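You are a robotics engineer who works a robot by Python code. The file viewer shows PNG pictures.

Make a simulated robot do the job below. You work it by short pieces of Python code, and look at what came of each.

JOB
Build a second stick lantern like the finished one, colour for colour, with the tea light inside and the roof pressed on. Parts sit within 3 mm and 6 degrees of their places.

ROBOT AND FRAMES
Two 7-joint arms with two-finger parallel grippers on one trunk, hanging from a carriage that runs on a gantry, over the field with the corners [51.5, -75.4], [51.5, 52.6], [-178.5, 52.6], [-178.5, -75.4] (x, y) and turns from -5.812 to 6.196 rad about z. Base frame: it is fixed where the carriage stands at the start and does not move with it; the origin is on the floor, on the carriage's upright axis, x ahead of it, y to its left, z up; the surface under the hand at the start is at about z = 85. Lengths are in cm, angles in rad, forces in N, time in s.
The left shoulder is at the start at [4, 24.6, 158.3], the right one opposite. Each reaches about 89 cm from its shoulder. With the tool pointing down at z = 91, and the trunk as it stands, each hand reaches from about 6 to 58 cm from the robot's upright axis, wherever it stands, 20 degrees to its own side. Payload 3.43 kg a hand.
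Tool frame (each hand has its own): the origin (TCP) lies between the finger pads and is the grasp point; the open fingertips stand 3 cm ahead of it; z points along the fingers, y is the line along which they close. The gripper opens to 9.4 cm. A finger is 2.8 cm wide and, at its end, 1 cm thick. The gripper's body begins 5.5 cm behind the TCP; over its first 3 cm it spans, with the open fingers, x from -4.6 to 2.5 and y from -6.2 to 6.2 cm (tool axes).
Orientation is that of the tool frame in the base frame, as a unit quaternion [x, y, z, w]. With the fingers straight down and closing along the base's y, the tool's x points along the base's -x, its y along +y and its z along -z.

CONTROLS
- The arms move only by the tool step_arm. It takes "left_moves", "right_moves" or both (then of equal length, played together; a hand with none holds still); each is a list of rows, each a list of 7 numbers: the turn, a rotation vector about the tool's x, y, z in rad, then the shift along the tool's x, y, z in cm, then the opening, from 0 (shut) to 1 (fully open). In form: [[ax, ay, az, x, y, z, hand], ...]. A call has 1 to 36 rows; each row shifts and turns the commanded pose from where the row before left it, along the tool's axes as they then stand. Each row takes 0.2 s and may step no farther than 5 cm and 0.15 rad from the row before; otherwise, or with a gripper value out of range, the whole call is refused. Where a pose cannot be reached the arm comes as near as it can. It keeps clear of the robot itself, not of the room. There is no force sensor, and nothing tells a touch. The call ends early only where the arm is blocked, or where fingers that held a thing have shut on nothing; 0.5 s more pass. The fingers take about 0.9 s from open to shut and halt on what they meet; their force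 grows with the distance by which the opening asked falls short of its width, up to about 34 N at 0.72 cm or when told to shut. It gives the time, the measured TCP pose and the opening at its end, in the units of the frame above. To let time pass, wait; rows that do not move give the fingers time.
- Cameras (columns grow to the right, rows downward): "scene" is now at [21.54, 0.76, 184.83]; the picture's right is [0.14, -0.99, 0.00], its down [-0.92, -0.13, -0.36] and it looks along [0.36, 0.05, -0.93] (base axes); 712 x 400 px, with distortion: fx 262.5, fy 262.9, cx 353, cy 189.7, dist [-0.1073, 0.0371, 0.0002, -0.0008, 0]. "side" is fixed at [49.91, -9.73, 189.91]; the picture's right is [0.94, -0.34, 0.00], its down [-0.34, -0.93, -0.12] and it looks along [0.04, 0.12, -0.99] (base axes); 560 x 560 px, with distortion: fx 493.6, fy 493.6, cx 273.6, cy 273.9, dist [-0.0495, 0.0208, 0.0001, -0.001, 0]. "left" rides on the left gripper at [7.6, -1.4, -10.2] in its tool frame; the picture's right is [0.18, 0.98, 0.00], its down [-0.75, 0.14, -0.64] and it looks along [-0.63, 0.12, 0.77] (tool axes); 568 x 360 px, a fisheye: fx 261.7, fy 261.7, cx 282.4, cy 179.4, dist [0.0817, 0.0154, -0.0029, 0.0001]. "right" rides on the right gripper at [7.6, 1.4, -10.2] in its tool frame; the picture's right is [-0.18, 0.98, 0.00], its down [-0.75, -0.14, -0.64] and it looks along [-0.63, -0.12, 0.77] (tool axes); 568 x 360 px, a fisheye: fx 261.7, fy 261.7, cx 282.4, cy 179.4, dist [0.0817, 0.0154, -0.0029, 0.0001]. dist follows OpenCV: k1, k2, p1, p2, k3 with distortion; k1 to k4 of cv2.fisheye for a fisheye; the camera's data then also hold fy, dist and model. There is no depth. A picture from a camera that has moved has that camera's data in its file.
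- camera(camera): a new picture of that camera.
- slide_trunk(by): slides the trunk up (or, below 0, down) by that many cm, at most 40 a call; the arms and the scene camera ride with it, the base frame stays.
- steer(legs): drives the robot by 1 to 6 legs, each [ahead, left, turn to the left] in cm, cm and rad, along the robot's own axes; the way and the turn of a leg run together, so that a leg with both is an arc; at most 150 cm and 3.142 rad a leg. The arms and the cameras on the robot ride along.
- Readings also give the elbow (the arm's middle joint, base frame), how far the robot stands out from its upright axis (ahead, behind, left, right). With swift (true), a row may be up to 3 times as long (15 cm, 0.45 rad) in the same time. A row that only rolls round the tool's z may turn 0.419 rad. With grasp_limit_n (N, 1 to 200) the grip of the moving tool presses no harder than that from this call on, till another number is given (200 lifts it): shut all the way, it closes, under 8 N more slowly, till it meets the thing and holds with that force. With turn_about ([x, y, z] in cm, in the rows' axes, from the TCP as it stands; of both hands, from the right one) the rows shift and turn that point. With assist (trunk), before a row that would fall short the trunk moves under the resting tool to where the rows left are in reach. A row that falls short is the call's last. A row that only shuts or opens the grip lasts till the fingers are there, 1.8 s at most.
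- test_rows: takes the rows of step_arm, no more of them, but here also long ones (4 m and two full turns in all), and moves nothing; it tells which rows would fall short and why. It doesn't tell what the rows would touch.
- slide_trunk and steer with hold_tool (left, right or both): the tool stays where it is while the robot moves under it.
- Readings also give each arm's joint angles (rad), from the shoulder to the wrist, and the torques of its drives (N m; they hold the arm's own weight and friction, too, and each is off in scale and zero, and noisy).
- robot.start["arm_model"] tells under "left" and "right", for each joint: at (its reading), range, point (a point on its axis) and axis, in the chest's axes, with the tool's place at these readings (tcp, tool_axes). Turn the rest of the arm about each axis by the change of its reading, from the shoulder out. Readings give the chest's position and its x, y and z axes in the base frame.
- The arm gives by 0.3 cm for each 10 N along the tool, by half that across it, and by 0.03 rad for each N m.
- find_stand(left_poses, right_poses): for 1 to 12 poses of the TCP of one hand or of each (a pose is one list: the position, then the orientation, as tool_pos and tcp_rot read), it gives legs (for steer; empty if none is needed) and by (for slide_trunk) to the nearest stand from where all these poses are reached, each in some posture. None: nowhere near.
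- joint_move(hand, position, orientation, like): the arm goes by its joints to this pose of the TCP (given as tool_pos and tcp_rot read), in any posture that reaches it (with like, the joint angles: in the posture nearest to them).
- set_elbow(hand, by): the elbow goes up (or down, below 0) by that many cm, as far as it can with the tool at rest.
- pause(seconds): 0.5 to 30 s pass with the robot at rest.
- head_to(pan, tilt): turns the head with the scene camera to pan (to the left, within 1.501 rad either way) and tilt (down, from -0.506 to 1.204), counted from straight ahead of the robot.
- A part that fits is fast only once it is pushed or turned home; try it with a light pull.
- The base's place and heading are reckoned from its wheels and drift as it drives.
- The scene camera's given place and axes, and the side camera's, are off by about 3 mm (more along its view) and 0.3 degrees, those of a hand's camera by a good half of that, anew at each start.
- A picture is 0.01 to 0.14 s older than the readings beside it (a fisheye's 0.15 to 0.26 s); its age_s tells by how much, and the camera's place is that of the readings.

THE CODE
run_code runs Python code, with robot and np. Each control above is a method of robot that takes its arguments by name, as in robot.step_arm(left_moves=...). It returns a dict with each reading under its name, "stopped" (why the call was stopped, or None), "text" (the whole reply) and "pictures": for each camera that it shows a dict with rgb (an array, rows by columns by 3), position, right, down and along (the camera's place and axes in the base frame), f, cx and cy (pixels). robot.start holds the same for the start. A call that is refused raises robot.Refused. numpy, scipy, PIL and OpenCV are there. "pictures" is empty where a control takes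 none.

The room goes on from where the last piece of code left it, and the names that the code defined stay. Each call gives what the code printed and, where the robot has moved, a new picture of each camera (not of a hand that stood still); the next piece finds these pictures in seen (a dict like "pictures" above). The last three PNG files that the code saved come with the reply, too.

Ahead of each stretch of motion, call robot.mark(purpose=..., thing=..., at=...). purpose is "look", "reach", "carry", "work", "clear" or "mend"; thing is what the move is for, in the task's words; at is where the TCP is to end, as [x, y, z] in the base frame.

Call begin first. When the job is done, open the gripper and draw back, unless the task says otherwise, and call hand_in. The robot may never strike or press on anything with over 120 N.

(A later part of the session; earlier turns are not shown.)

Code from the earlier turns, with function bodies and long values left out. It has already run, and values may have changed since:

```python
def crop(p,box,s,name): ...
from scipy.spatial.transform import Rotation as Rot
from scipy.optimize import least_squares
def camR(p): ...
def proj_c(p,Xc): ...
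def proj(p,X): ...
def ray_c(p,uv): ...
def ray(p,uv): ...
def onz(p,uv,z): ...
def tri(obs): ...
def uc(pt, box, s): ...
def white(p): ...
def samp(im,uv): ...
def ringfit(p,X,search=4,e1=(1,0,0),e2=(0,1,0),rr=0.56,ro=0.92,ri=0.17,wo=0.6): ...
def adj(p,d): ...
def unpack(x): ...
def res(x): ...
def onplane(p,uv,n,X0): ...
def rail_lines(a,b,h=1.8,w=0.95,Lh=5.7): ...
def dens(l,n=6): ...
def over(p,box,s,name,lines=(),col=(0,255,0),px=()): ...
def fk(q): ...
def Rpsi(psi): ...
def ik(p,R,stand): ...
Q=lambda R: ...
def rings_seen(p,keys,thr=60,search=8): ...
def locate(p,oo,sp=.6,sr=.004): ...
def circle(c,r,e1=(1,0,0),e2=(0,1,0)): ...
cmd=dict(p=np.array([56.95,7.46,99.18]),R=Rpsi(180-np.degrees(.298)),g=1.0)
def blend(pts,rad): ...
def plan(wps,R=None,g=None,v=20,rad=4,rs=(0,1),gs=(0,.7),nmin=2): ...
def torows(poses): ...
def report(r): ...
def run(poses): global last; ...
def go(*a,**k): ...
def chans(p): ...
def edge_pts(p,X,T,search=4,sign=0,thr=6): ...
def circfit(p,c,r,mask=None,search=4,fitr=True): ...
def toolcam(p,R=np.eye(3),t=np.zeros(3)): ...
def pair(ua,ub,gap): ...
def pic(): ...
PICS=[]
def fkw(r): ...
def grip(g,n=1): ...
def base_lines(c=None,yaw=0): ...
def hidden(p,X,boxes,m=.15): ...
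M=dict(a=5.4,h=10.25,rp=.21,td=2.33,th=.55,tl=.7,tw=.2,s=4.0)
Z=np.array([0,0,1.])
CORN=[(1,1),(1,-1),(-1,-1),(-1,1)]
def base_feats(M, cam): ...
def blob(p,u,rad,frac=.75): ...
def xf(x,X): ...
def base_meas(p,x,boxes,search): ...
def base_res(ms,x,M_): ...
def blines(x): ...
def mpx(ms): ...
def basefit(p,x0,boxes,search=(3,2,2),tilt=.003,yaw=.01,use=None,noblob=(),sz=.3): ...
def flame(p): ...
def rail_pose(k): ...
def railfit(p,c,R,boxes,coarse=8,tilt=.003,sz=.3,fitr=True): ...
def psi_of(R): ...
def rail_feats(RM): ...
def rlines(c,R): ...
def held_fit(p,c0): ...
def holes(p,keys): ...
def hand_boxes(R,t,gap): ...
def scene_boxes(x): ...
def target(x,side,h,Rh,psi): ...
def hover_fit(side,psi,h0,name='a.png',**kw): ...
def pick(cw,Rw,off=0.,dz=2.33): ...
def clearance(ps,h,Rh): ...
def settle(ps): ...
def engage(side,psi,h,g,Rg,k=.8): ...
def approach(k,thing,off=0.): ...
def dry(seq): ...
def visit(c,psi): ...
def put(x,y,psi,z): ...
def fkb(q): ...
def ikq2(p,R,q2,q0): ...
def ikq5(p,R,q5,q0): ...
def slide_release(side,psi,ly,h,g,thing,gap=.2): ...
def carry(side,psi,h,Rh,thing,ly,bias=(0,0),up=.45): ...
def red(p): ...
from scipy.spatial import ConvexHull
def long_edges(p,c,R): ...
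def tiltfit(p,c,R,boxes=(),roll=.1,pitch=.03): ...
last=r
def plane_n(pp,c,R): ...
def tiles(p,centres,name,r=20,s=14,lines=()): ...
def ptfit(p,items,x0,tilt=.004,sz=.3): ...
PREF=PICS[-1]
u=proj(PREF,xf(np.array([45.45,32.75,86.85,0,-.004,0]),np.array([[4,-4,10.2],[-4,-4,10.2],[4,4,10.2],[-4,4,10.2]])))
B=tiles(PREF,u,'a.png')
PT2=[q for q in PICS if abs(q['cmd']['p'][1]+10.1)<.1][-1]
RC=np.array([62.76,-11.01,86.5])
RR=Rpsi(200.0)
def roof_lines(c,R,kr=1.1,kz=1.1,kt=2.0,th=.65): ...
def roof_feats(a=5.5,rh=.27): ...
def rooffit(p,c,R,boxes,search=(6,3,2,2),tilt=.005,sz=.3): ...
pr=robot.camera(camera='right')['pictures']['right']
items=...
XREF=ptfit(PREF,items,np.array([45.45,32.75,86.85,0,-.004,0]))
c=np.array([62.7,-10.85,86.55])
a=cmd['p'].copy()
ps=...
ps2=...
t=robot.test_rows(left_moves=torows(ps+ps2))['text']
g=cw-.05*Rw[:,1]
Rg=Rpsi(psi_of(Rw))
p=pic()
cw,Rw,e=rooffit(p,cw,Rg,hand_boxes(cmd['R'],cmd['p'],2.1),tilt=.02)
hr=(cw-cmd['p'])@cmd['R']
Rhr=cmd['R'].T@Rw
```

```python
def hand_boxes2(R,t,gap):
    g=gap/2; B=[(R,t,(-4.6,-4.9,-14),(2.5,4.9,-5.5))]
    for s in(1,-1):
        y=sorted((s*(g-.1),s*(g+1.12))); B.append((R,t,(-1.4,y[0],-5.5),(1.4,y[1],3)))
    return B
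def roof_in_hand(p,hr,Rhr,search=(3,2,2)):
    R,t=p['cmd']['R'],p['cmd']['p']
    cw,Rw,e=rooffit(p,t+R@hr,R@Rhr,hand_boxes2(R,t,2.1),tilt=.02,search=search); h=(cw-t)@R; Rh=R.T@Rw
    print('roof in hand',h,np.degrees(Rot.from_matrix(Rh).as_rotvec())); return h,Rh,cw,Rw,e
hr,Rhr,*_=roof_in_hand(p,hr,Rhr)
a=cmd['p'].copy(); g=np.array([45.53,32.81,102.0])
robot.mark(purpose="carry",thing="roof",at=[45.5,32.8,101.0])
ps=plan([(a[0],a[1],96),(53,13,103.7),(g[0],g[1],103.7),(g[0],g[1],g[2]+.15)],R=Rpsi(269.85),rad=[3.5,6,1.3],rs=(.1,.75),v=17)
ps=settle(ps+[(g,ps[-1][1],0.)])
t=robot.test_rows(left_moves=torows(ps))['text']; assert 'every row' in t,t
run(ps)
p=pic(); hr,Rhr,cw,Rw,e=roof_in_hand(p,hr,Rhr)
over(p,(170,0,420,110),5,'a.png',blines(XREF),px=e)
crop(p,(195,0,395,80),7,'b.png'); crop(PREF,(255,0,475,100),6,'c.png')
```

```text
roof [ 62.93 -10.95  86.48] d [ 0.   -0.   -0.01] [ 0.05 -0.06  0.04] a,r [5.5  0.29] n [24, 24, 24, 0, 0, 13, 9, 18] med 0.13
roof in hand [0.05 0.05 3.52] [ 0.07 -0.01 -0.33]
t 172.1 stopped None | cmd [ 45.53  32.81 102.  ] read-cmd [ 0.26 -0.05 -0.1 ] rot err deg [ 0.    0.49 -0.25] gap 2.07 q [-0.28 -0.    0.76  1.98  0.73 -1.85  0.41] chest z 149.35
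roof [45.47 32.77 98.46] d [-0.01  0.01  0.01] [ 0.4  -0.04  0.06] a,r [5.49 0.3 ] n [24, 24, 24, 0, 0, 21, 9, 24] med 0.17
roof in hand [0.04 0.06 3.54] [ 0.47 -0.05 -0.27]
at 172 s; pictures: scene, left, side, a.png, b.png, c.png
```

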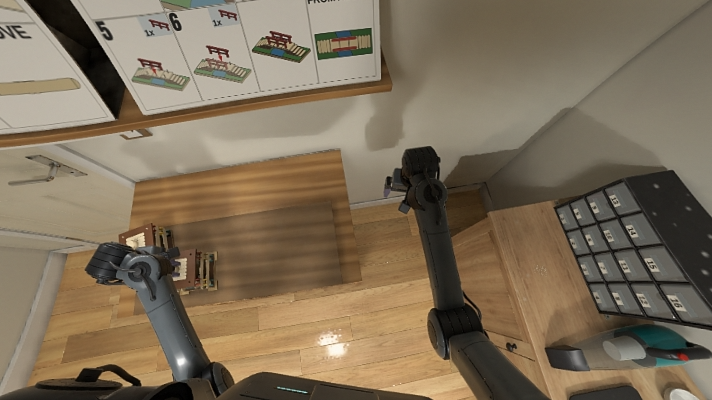

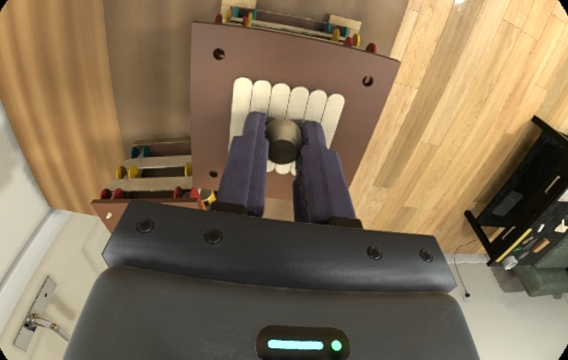

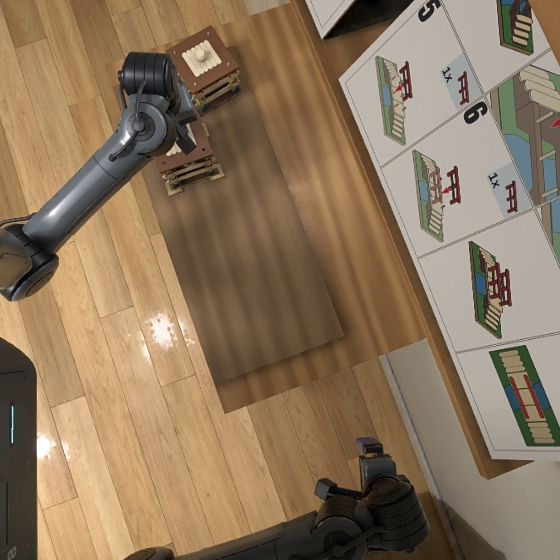

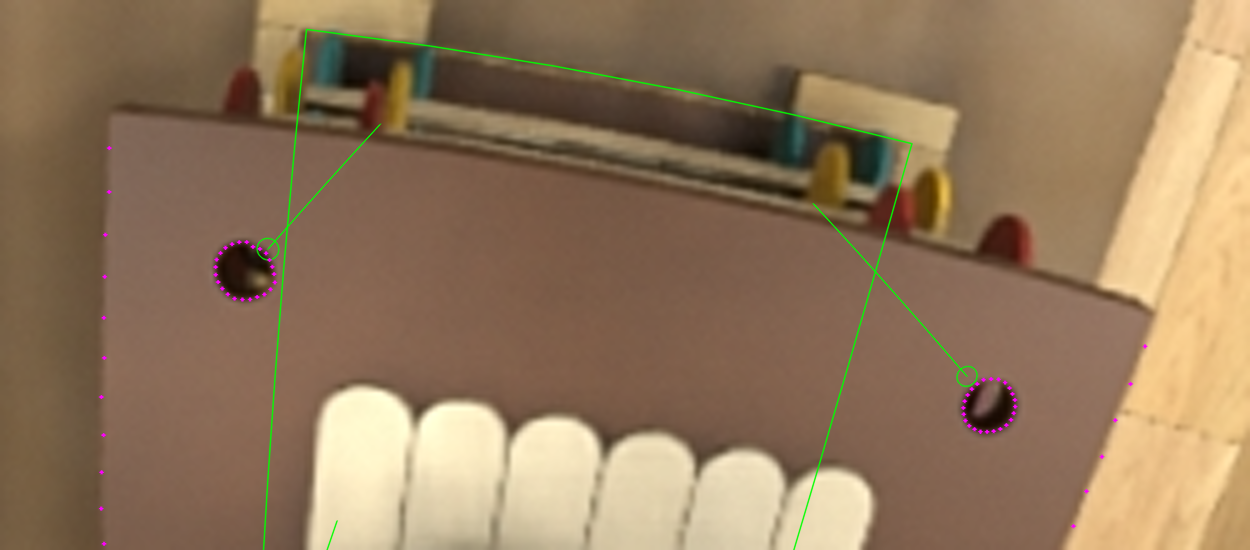

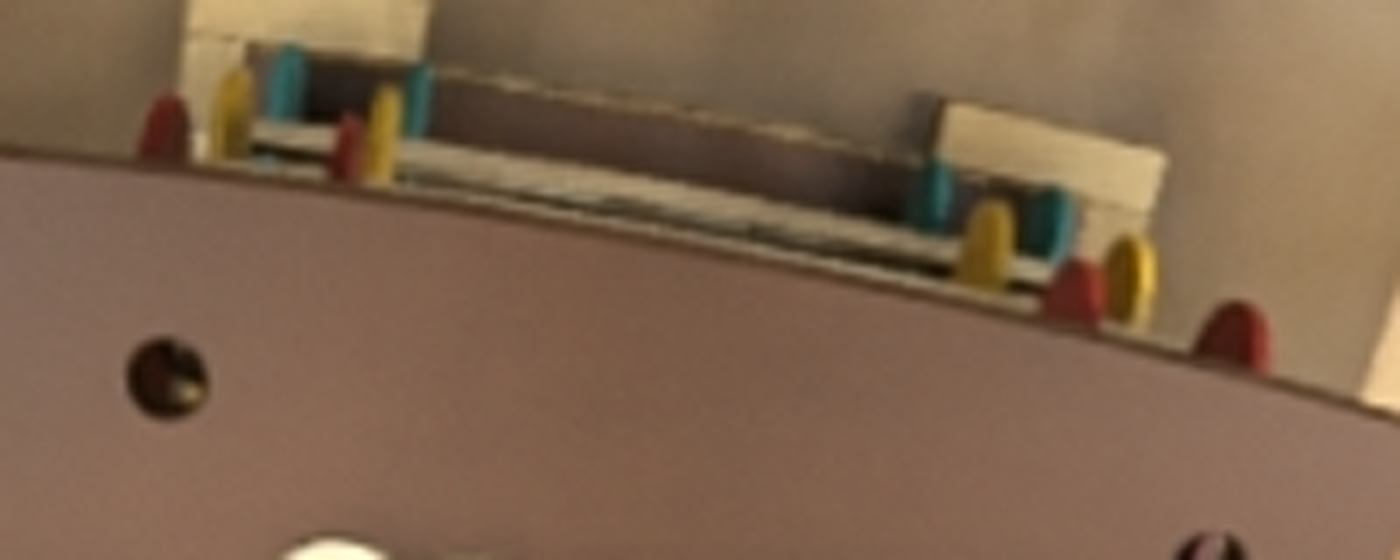

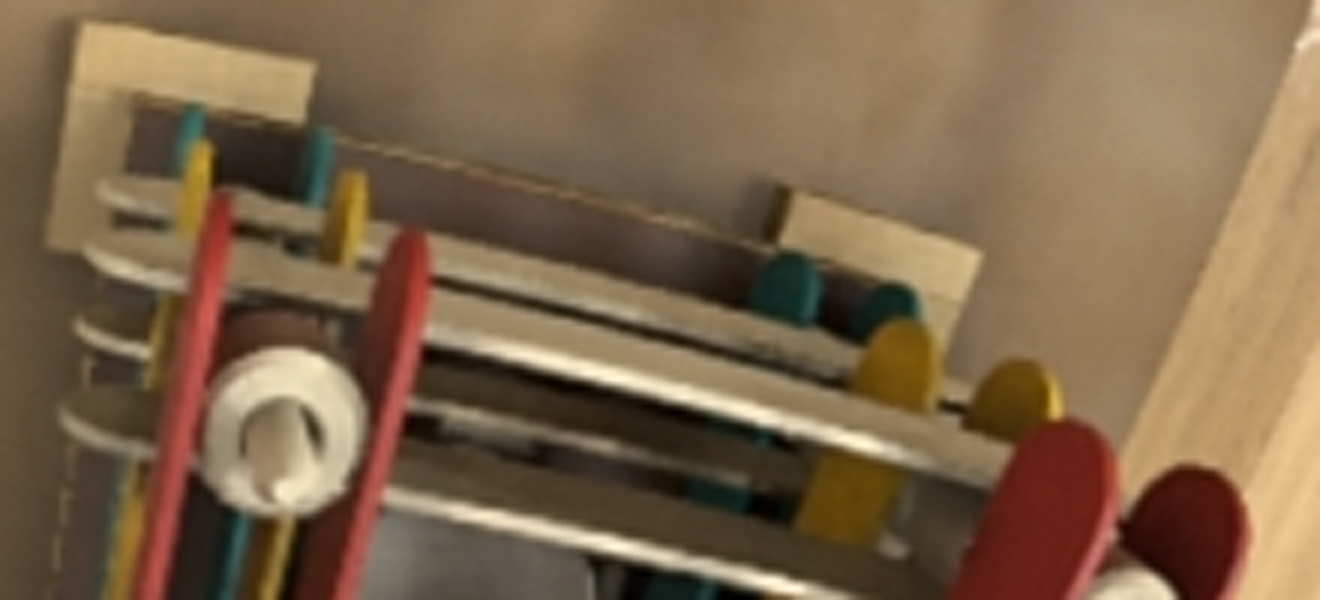

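```python
ENDS=[(sx,ly) for ly in(4,2,0) for sx in(1,-1)]
def end_pts(p,x,off):
    X=[];T=[];K=[]
    th=np.radians(np.arange(-180,180,6))
    for k,(sx,ly) in enumerate(ENDS):
        for s in(1,-1):
            c=np.array([4*sx+.75*s+off[k][0],-4.75+off[k][1],ly*1.9+.95])
            Pn=np.concatenate([c+np.c_[0*th+w,-.95*np.cos(th),.95*np.sin(th)] for w in(-.1,.1)]); u=proj(p,xf(x,Pn)); v=ConvexHull(u).vertices
            for i,j in zip(v,np.roll(v,-1)):
                n=max(1,int(np.linalg.norm(u[i]-u[j])/1.0))
                for t in (np.arange(n)+.5)/n:
                    q=Pn[i]+(Pn[j]-Pn[i])*t
                    if q[1]-c[1]<-.25: X.append(q-np.r_[off[k],0]); T.append((Pn[j]-Pn[i])/np.linalg.norm(Pn[j]-Pn[i])); K.append(k)
    return np.array(X),np.array(T),np.array(K)
def end_meas(p,x,off,boxes,sr):
    X,T,K=end_pts(p,x,off); Rb=Rot.from_rotvec(x[3:]).as_matrix(); Xw=xf(x,X+np.c_[off[K],0*K])
    e,n,ok=edge_pts(p,Xw,T@Rb.T,sr,thr=6); ok&=~hidden(p,Xw,boxes,m=.08)
    for k,(sx,ly) in enumerate(ENDS):
        bb=[(Rb,x[:3],(4*sx+.75*s-.1,-5.7,ly*1.9),(4*sx+.75*s+.1,5.7,ly*1.9+1.9)) for s in(1,-1)]
        ok&=~(hidden(p,Xw,bb,m=.05)&np.array([ENDS[i][1]<ly for i in K]))
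    return X,K,e,n,ok
off=np.zeros((6,2))
for sr in(3,2,2):
    X,K,e,n,ok=end_meas(PREF,XREF,off,[],sr)
    s=least_squares(lambda y:np.r_[((proj(PREF,xf(XREF,X+np.c_[y.reshape(6,2)[K],0*K]))-e)*n).sum(1)[ok]/.5,y/.15],off.ravel(),loss='cauchy'); off=s.x.reshape(6,2)
print(off,np.median(abs(s.fun))*.5,[int((ok&(K==k)).sum()) for k in range(6)]); over(PREF,(255,0,475,100),6,'c.png',px=e[ok])
def endfit(p,x0,boxes,search=(4,3,2,2)):
    x=x0.copy()
    for sr in search:
        X,K,e,n,ok=end_meas(p,x,off,boxes,sr)
        s=least_squares(lambda y:np.r_[((proj(p,xf(y,X+np.c_[off[K],0*K]))-e)*n).sum(1)[ok]/.7,np.tile((y[3:5]-XREF[3:5])/.004,6),np.tile((y[5]-XREF[5])/.008,3),np.tile((y[2]-XREF[2])/.25,4)],x,loss='soft_l1',x_scale='jac'); x=s.x
    print('base',x[:3],np.degrees(x[3:]),[int((ok&(K==k)).sum()) for k in range(6)],'med',round(np.median(abs(s.fun))*.7,2)); return x,e[ok]
def roof_state(name='a.png'):
    global hr,Rhr
    p=pic(); hr,Rhr,cw,Rw,e=roof_in_hand(p,hr,Rhr)
    x,e2=endfit(p,XREF,[(Rw,cw,(-5.5,-5.5,0),(5.5,5.5,.6))])
    tipc=xf(x,np.array([[0,0,M['h']]]))[0]; d=tipc-(cw+.6*Rw[:,2]); dpsi=(270+np.degrees(x[5]))-psi_of(Rw)
    print('tips minus roof underside',d,'yaw to add',round(dpsi,2))
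    over(p,(195,0,395,100),7,name,blines(x)[5:],px=list(e2)); return p,d,dpsi,x,cw,Rw
p,d,dpsi,x,cw,Rw=roof_state()
```

```text
[[-0.04 -0.04]
 [ 0.03  0.01]
 [-0.01  0.06]
 [ 0.07  0.08]
 [ 0.03  0.06]
 [ 0.02  0.06]] 0.3020113709303037 [60, 49, 44, 46, 41, 40]
roof [45.47 32.77 98.46] d [-0.  0.  0.] [-0.03 -0.   -0.  ] a,r [5.49 0.3 ] n [24, 24, 24, 0, 0, 21, 9, 24] med 0.19
roof in hand [0.04 0.06 3.54] [ 0.44 -0.06 -0.27]
base [45.58 32.81 86.83] [-0.19 -0.57  0.4 ] [39, 42, 43, 48, 37, 23] med 0.51
tips minus roof underside [ 0.    0.07 -0.51] yaw to add 0.28
at 172 s; pictures: c.png, a.png
```

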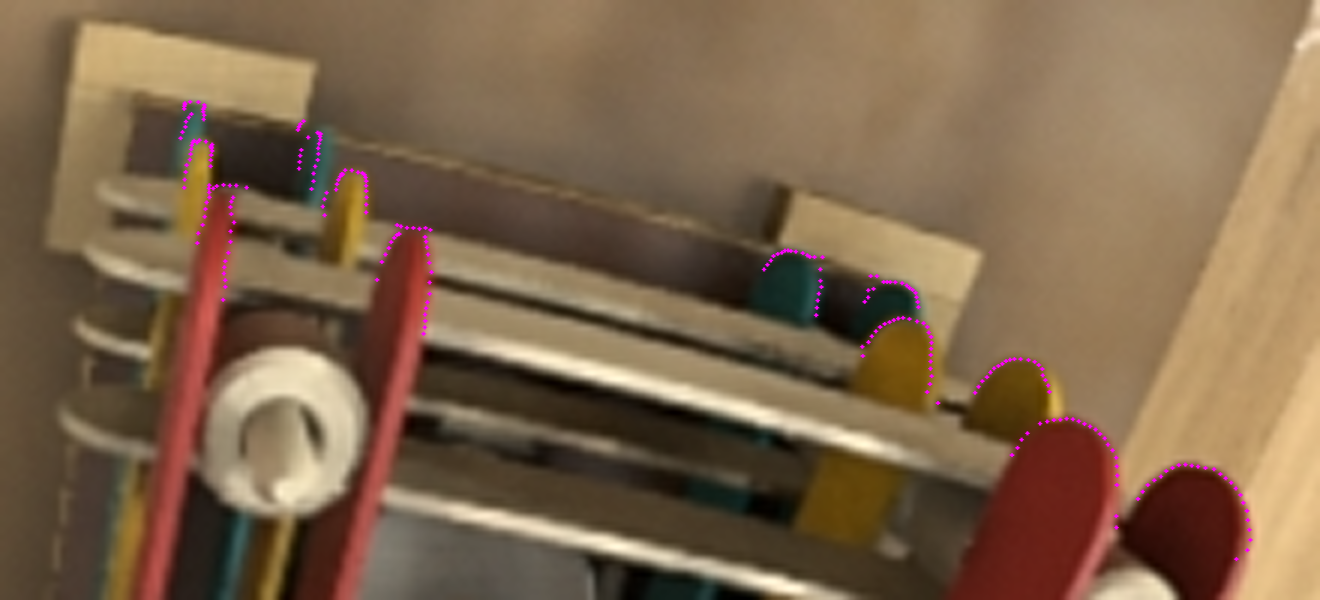

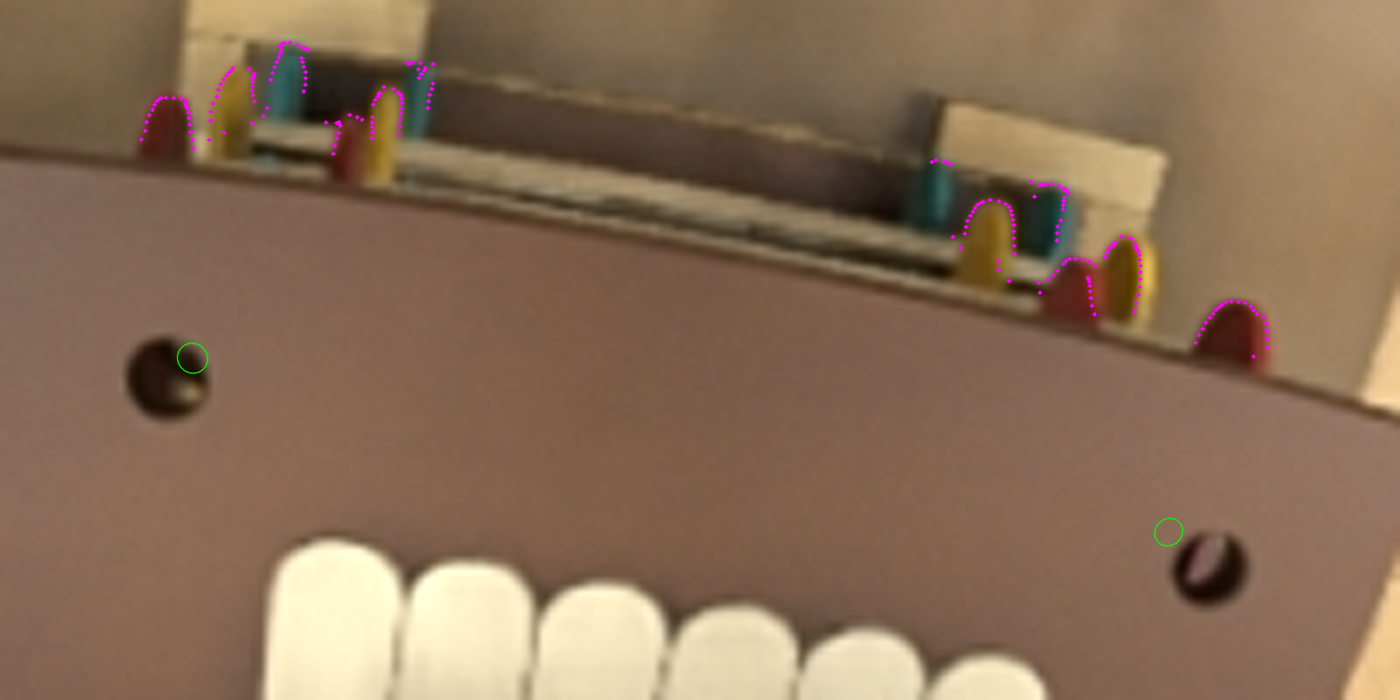

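```python
a=cmd['p'].copy(); tq0=np.array(last['left_joint torques'])
run(settle(plan([a+[-.02,.04,-.35],a+[-.02,.04,-.9]],R=Rpsi(270.0),v=2,rad=.15,nmin=3,rs=(0,.4))))
p,d,dpsi,x,cw,Rw=roof_state(); print(np.array(last['left_joint torques'])-tq0)
B=tiles(p,proj(p,np.array([[4,-4,0],[4,4,0],[-4,-4,0]])@Rw.T+cw).tolist()+[(110,218)],'b.png',r=14,s=18)
```

```text
t 173.2 stopped None | cmd [ 45.51  32.85 101.1 ] read-cmd [ 0.14  0.07 -0.1 ] rot err deg [-0.16  0.65 -0.4 ] gap 2.07 q [-0.27 -0.02  0.78  1.96  0.73 -1.83  0.39] chest z 149.35
roof [45.46 32.8  97.55] d [ 0.   -0.01  0.01] [-0.29 -0.01 -0.03] a,r [5.49 0.3 ] n [24, 24, 19, 0, 0, 21, 8, 23] med 0.11
roof in hand [0.05 0.05 3.55] [ 0.15 -0.06 -0.3 ]
base [45.59 32.83 86.8 ] [-0.13 -0.71  0.44] [38, 35, 43, 48, 40, 44] med 0.4
tips minus roof underside [-0.    0.05  0.38] yaw to add 0.14
[ 0.59 -0.18  0.43 -0.41 -0.07  0.2  -0.07]
at 173 s; pictures: scene, left, side, a.png, b.png
```

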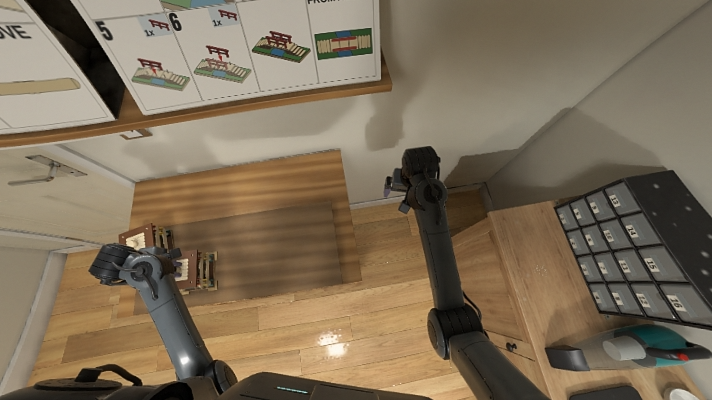

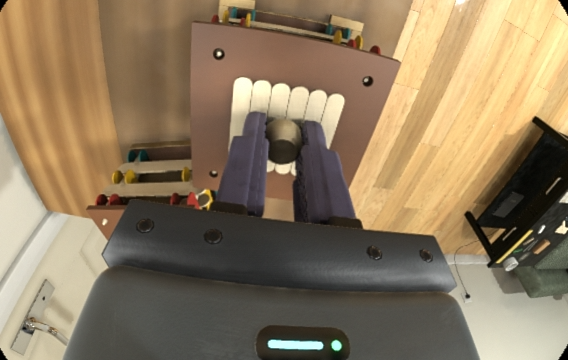

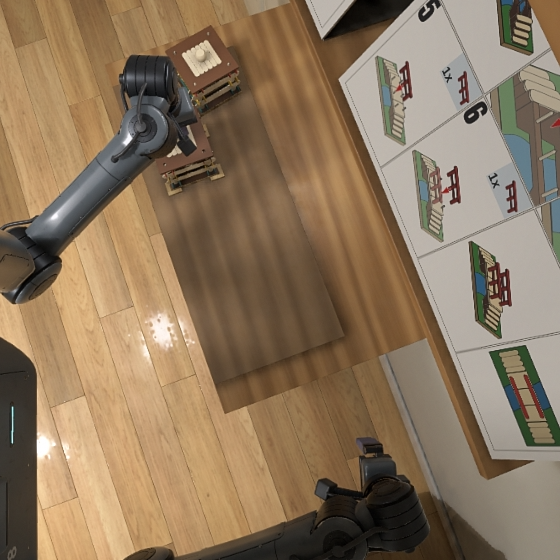

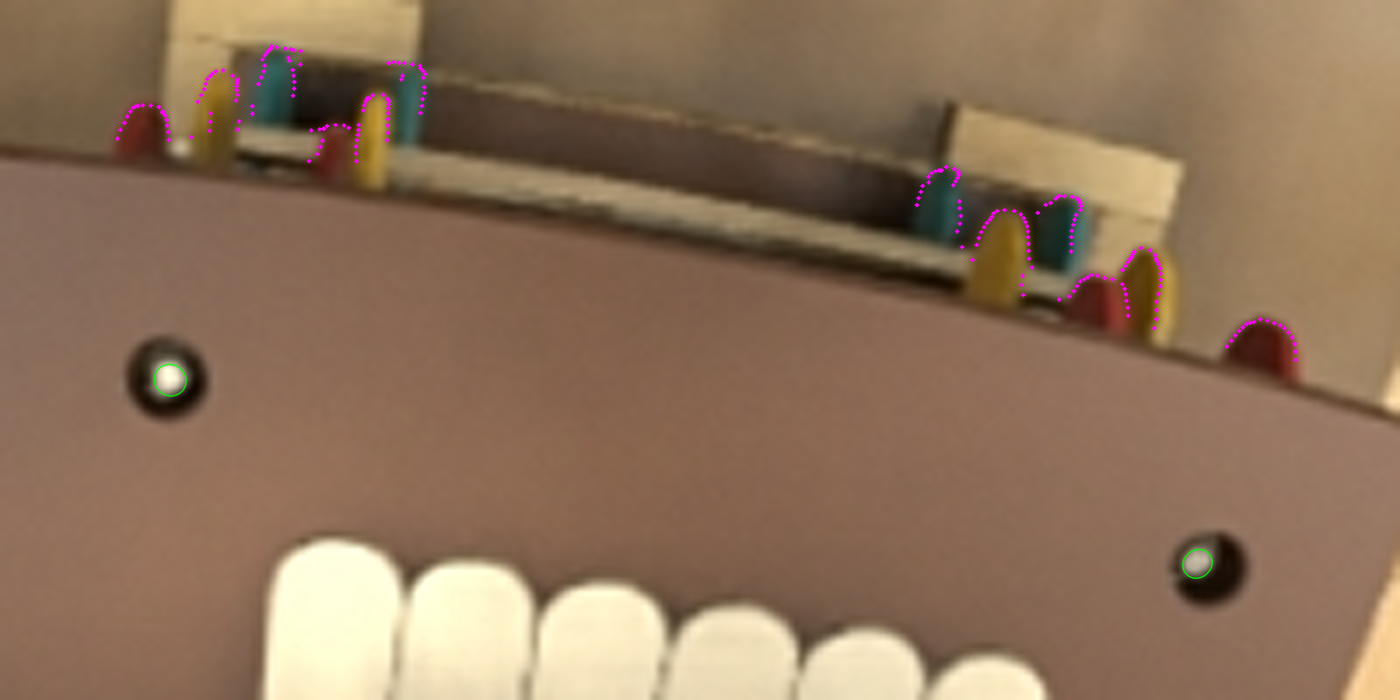

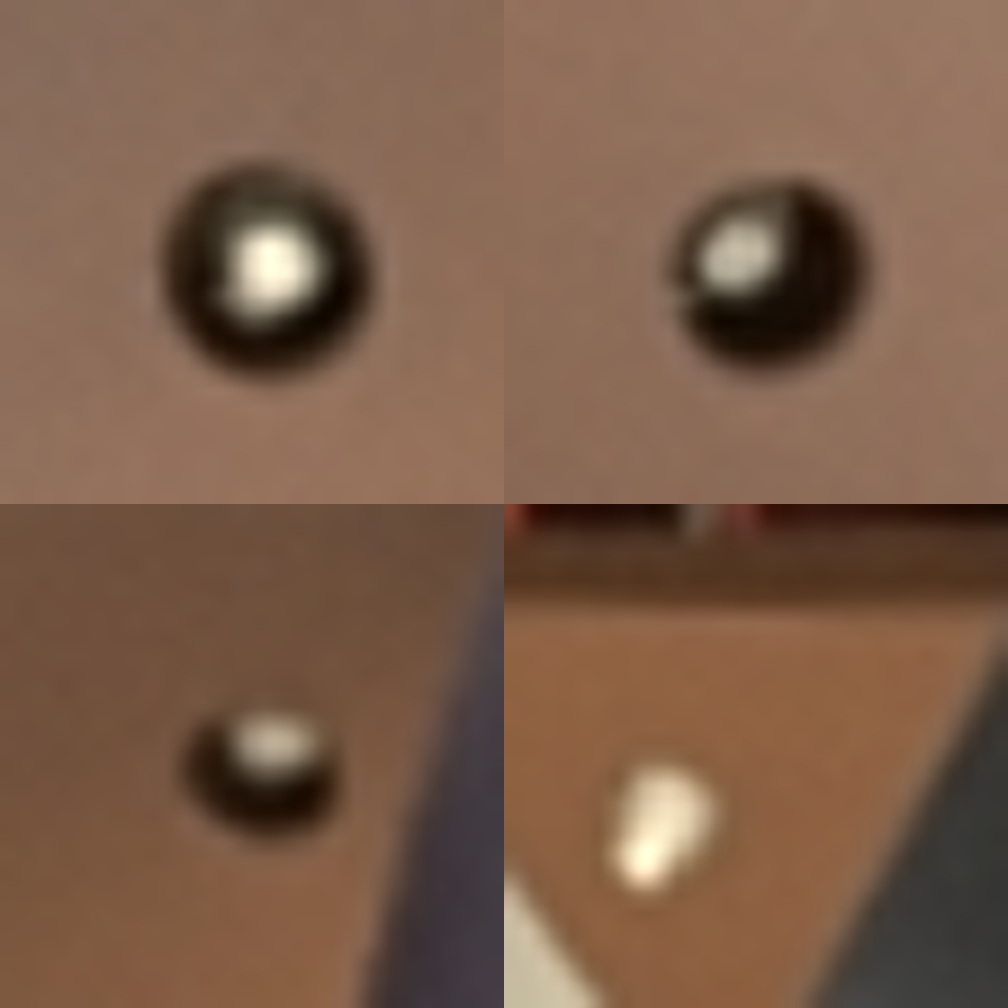

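```python
robot.mark(purpose="work",thing="roof",at=[45.5,32.9,100.4])
a=cmd['p'].copy(); tq0=np.array(last['left_joint torques']); ZSEAT=a[2]-.64
def force():
    q=np.array(last['left_joint angles']); J=np.array([(fk(q+1e-4*np.eye(7)[i])[0]-fk(q)[0])/1e-4/100 for i in range(7)])
    dt=np.array(last['left_joint torques'])-tq0; print('dtau',dt,'force N',np.linalg.lstsq(J,dt,rcond=None)[0])
run(settle(settle(plan([(a[0],a[1]+.04,ZSEAT-.7)],v=1.5,nmin=4))))
p,d,dpsi,x,cw,Rw=roof_state(); force()
B=tiles(p,proj(p,np.array([[4,-4,0],[4,4,0],[-4,-4,0]])@Rw.T+cw).tolist()+[(103,222)],'b.png',r=14,s=18)
```

```text
t 175.1 stopped None | cmd [45.51 32.89 99.76] read-cmd [0.3  0.05 0.67] rot err deg [-0.16  0.32 -0.32] gap 2.07 q [-0.25 -0.03  0.79  1.94  0.73 -1.81  0.37] chest z 149.36
roof [45.45 32.84 96.26] d [-0.    0.01 -0.05] [0.6  0.29 0.06] a,r [5.47 0.34] n [23, 23, 11, 0, 0, 21, 9, 23] med 0.16
roof in hand [0.05 0.06 3.5 ] [ 0.75  0.23 -0.24]
base [45.52 32.85 86.1 ] [-0.22 -0.41  0.47] [32, 32, 43, 46, 34, 37] med 0.41
tips minus roof underside [-0.02  0.05  0.96] yaw to add 0.24
dtau [-1.45 -1.21 -0.21 -7.95 -0.05  2.17  0.02] force N [  5.74  13.41 -28.51]
at 175 s; pictures: scene, left, side, a.png, b.png
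```

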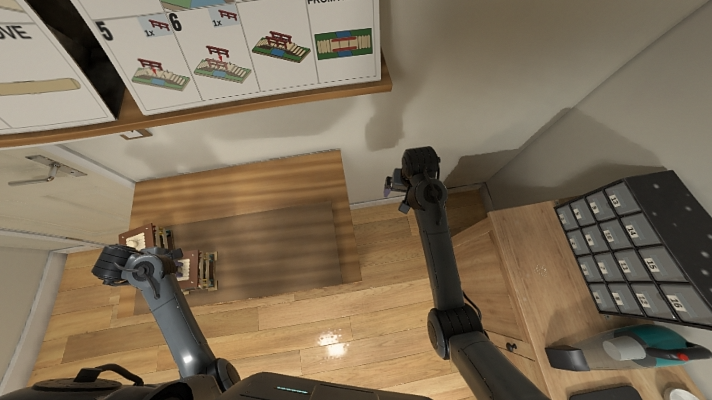

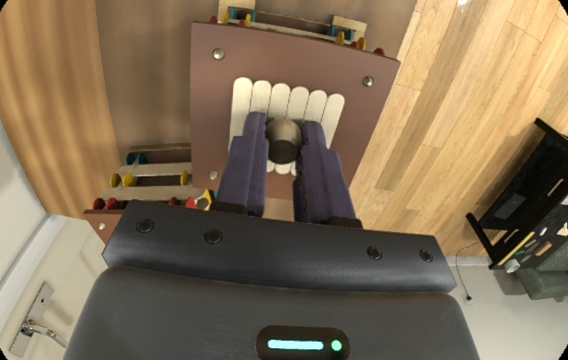

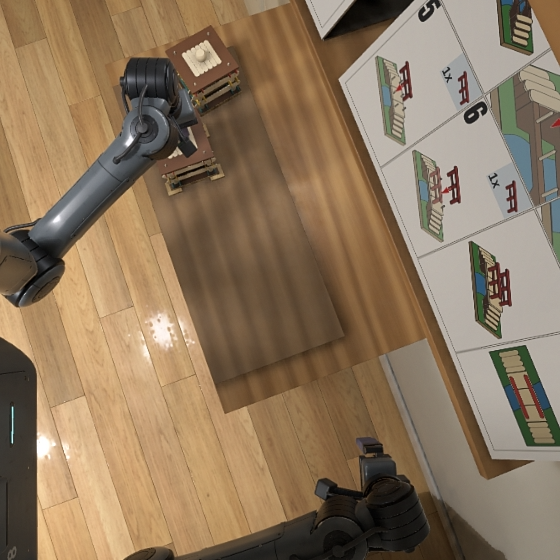

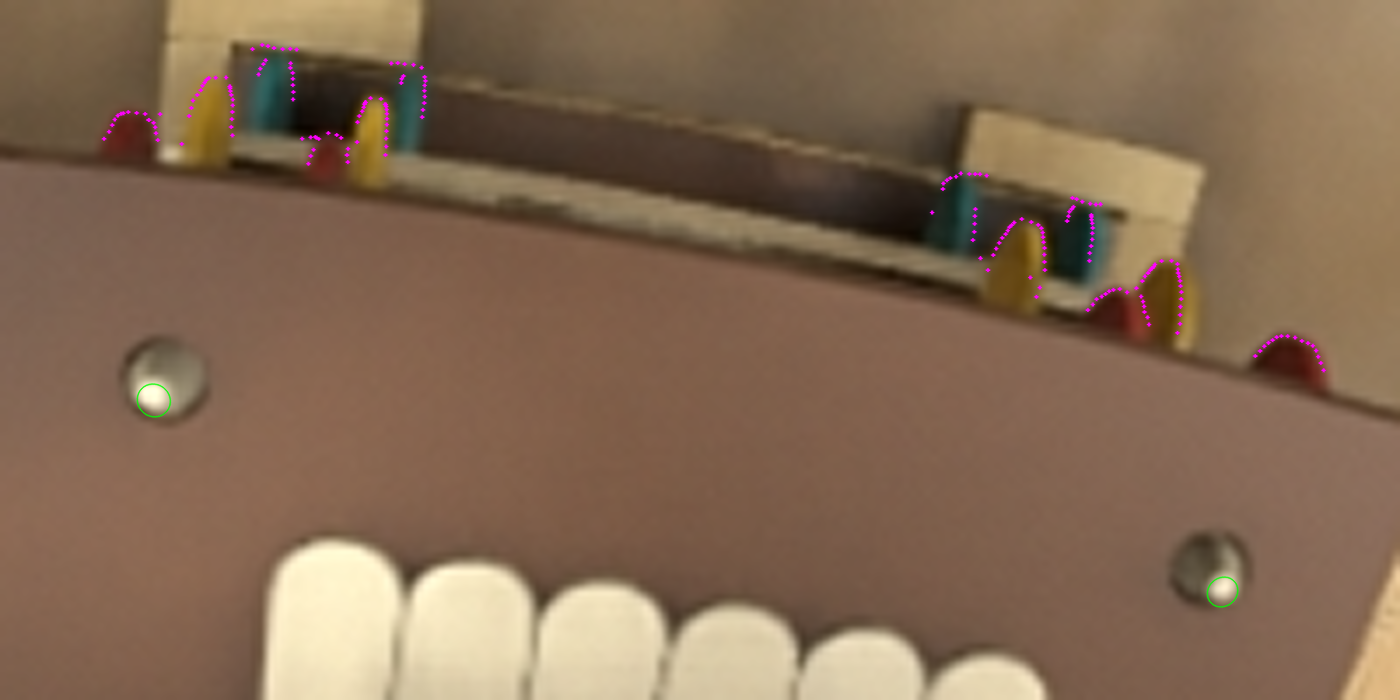

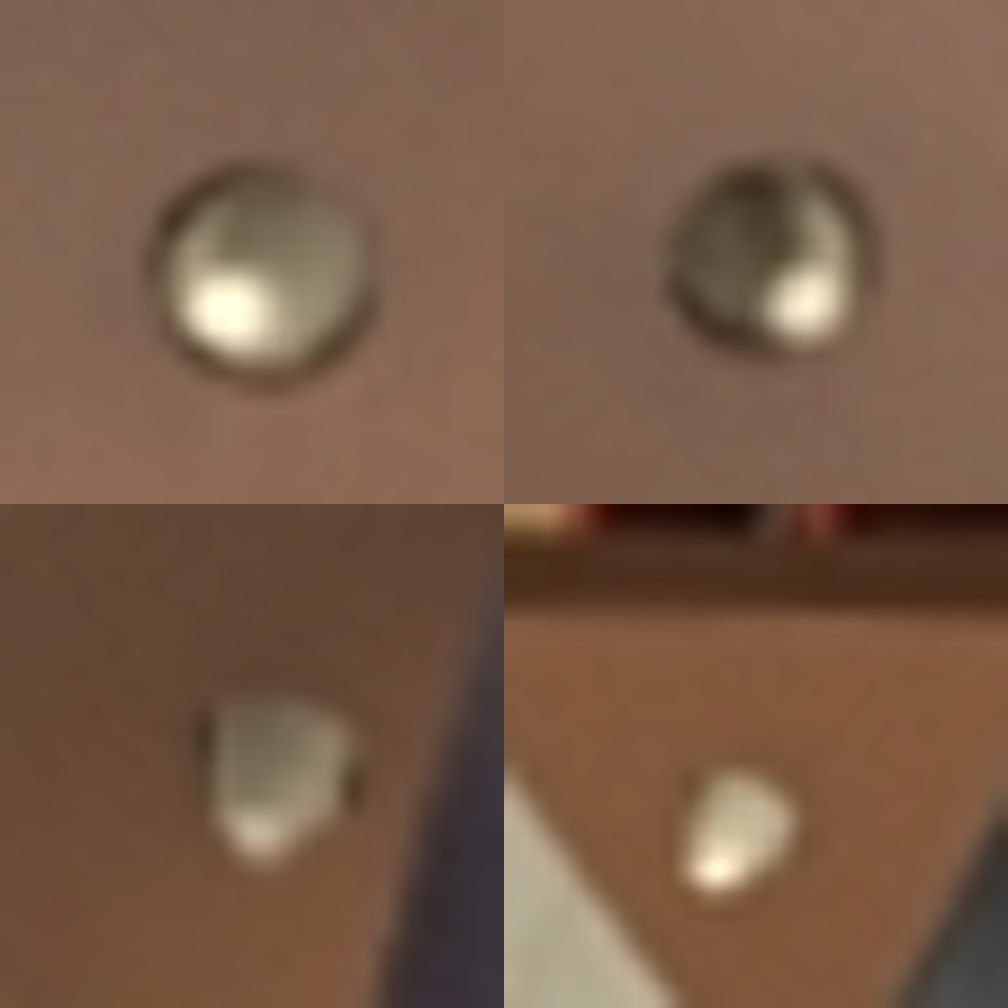

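```python
Ppress=p; uh=proj(p,np.array([[4,-4,-.3],[4,4,-.3],[-4,-4,-.3]])@Rw.T+cw); tips0=np.array([blob(p,u,5) for u in uh])
a=cmd['p'].copy()
run(settle(settle(plan([(a[0],a[1],ZSEAT+.45)],v=2,nmin=3))))
p,d,dpsi,x,cw,Rw=roof_state(); force()
print('tip pixels moved',np.array([blob(p,u,5) for u in uh])-tips0)
B=tiles(p,proj(p,np.array([[4,-4,0],[4,4,0],[-4,-4,0]])@Rw.T+cw).tolist()+[(103,222)],'b.png',r=14,s=18)
```

```text
t 176.8 stopped None | cmd [ 45.51  32.89 100.91] read-cmd [ 0.31 -0.08 -0.07] rot err deg [ 0.    0.49 -0.32] gap 2.07 q [-0.26 -0.02  0.78  1.96  0.73 -1.82  0.39] chest z 149.34
roof [45.46 32.84 97.42] d [ 0.   -0.   -0.01] [-0.09 -0.05 -0.03] a,r [5.47 0.34] n [22, 24, 10, 0, 0, 21, 7, 23] med 0.18
roof in hand [0.05 0.05 3.49] [ 0.66  0.18 -0.27]
base [45.49 32.85 87.16] [-0.28 -0.37  0.55] [33, 29, 41, 45, 36, 35] med 0.55
tips minus roof underside [-0.04  0.06  0.87] yaw to add 0.28
dtau [ 0.23  0.33 -0.06  0.78  0.06 -0.11  0.  ] force N [-0.19 -0.84  2.51]
tip pixels moved [[-0.17 -0.01]
 [-0.03  0.05]
 [-0.11 -0.09]]
at 177 s; pictures: scene, left, side, a.png, b.png
```

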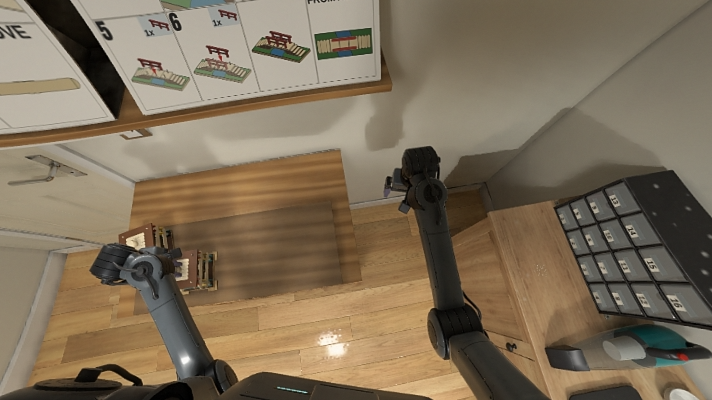

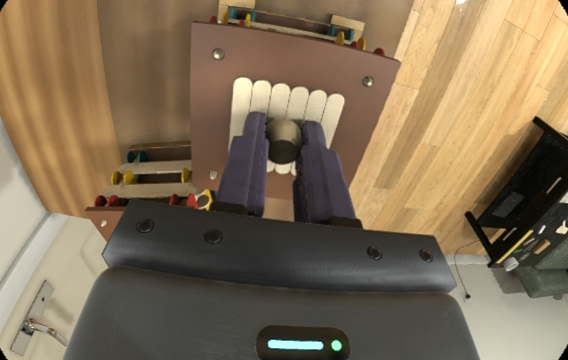

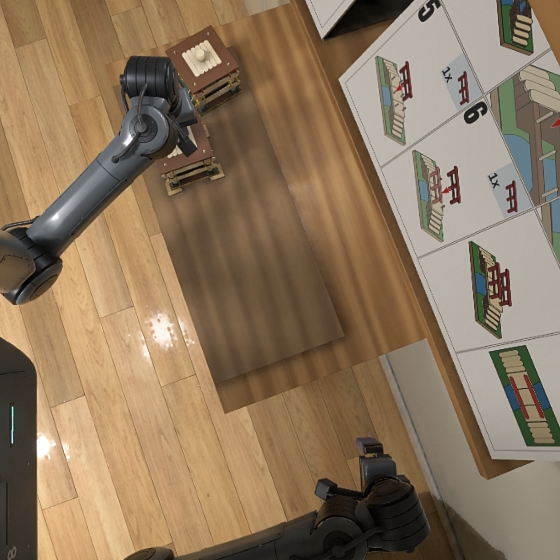

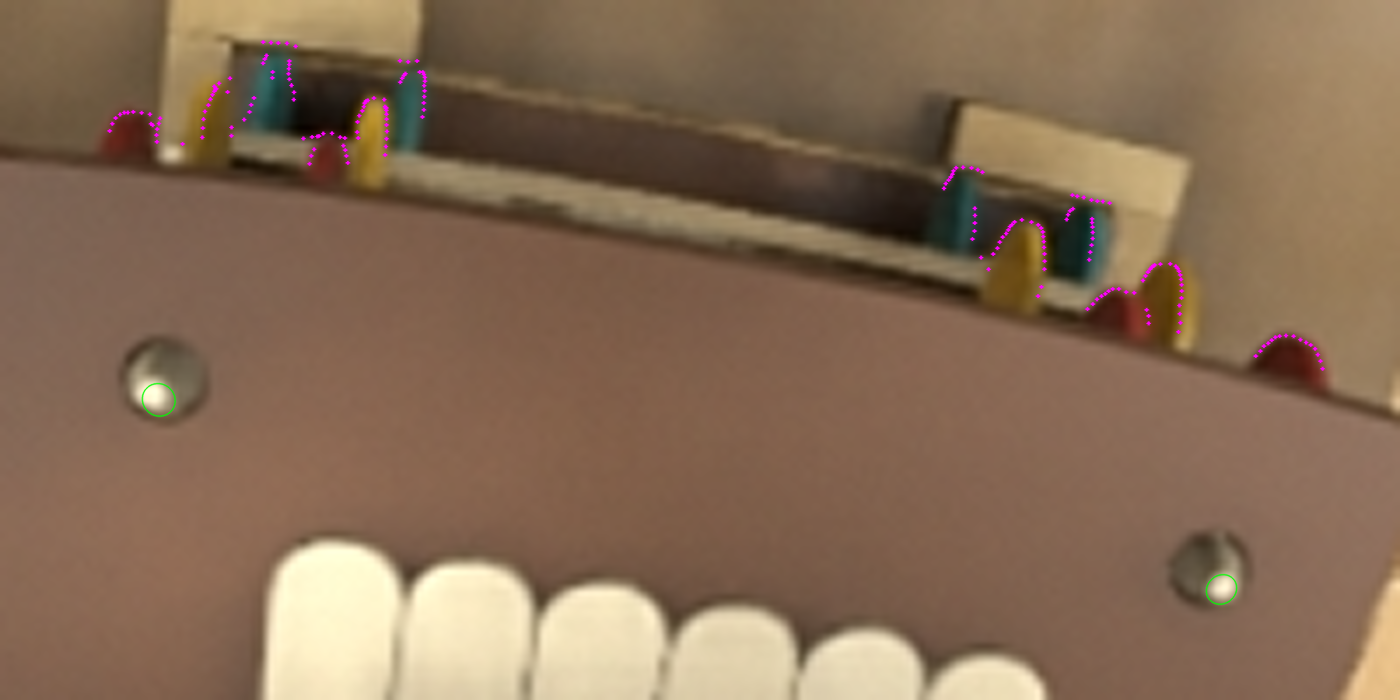

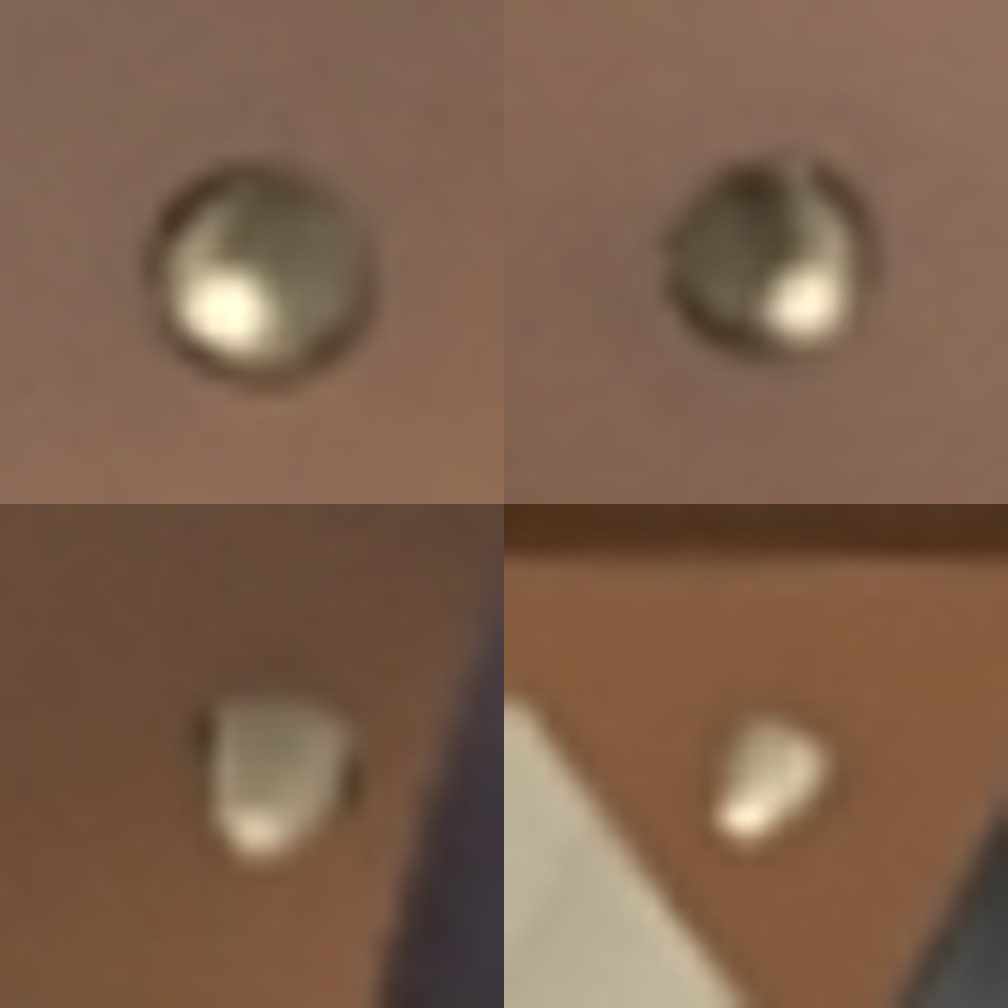

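```python
a=cmd['p'].copy()
run(settle(plan([(a[0],a[1],ZSEAT-.2)],v=1.5,nmin=3))); force()
robot.mark(purpose="clear",thing="roof",at=[46,15,109])
r=run(grip(.42)); assert r['left_finger_gap']>3.3
run(settle(plan([(a[0],a[1],106),(46,15,109)],g=1.0,rad=3,gs=(.05,.8))))
p=pic(); crop(p,(170,90,400,240),5,'a.png')
ps_=robot.camera(camera='side')['pictures']['side']; crop(ps_,(135,15,255,205),6,'b.png')
pc=robot.camera(camera='scene')['pictures']['scene']; crop(pc,(105,210,235,305),9,'c.png')
```

```text
t 177.9 stopped None | cmd [ 45.51  32.89 100.26] read-cmd [ 0.29 -0.02  0.18] rot err deg [-0.08  0.41 -0.32] gap 2.07 q [-0.26 -0.03  0.78  1.94  0.73 -1.81  0.38] chest z 149.36
dtau [-0.08 -0.04  0.15 -2.89 -0.15  1.13 -0.02] force N [  3.06   6.42 -11.19]
t 178.7 stopped None | cmd [ 45.51  32.89 100.26] read-cmd [0.24 0.08 0.19] rot err deg [0.   0.32 0.  ] gap 3.94 q [-0.25 -0.03  0.79  1.94  0.73 -1.8   0.38] chest z 149.34
t 180.8 stopped None | cmd [ 46.  15. 109.] read-cmd [ 0.08  0.06 -0.1 ] rot err deg [0.08 0.41 0.  ] gap 9.38 q [-0.48  0.15  0.2   2.38  0.58 -1.99  1.22] chest z 149.35
at 181 s; pictures: scene, left, side, a.png, b.png, c.png
```

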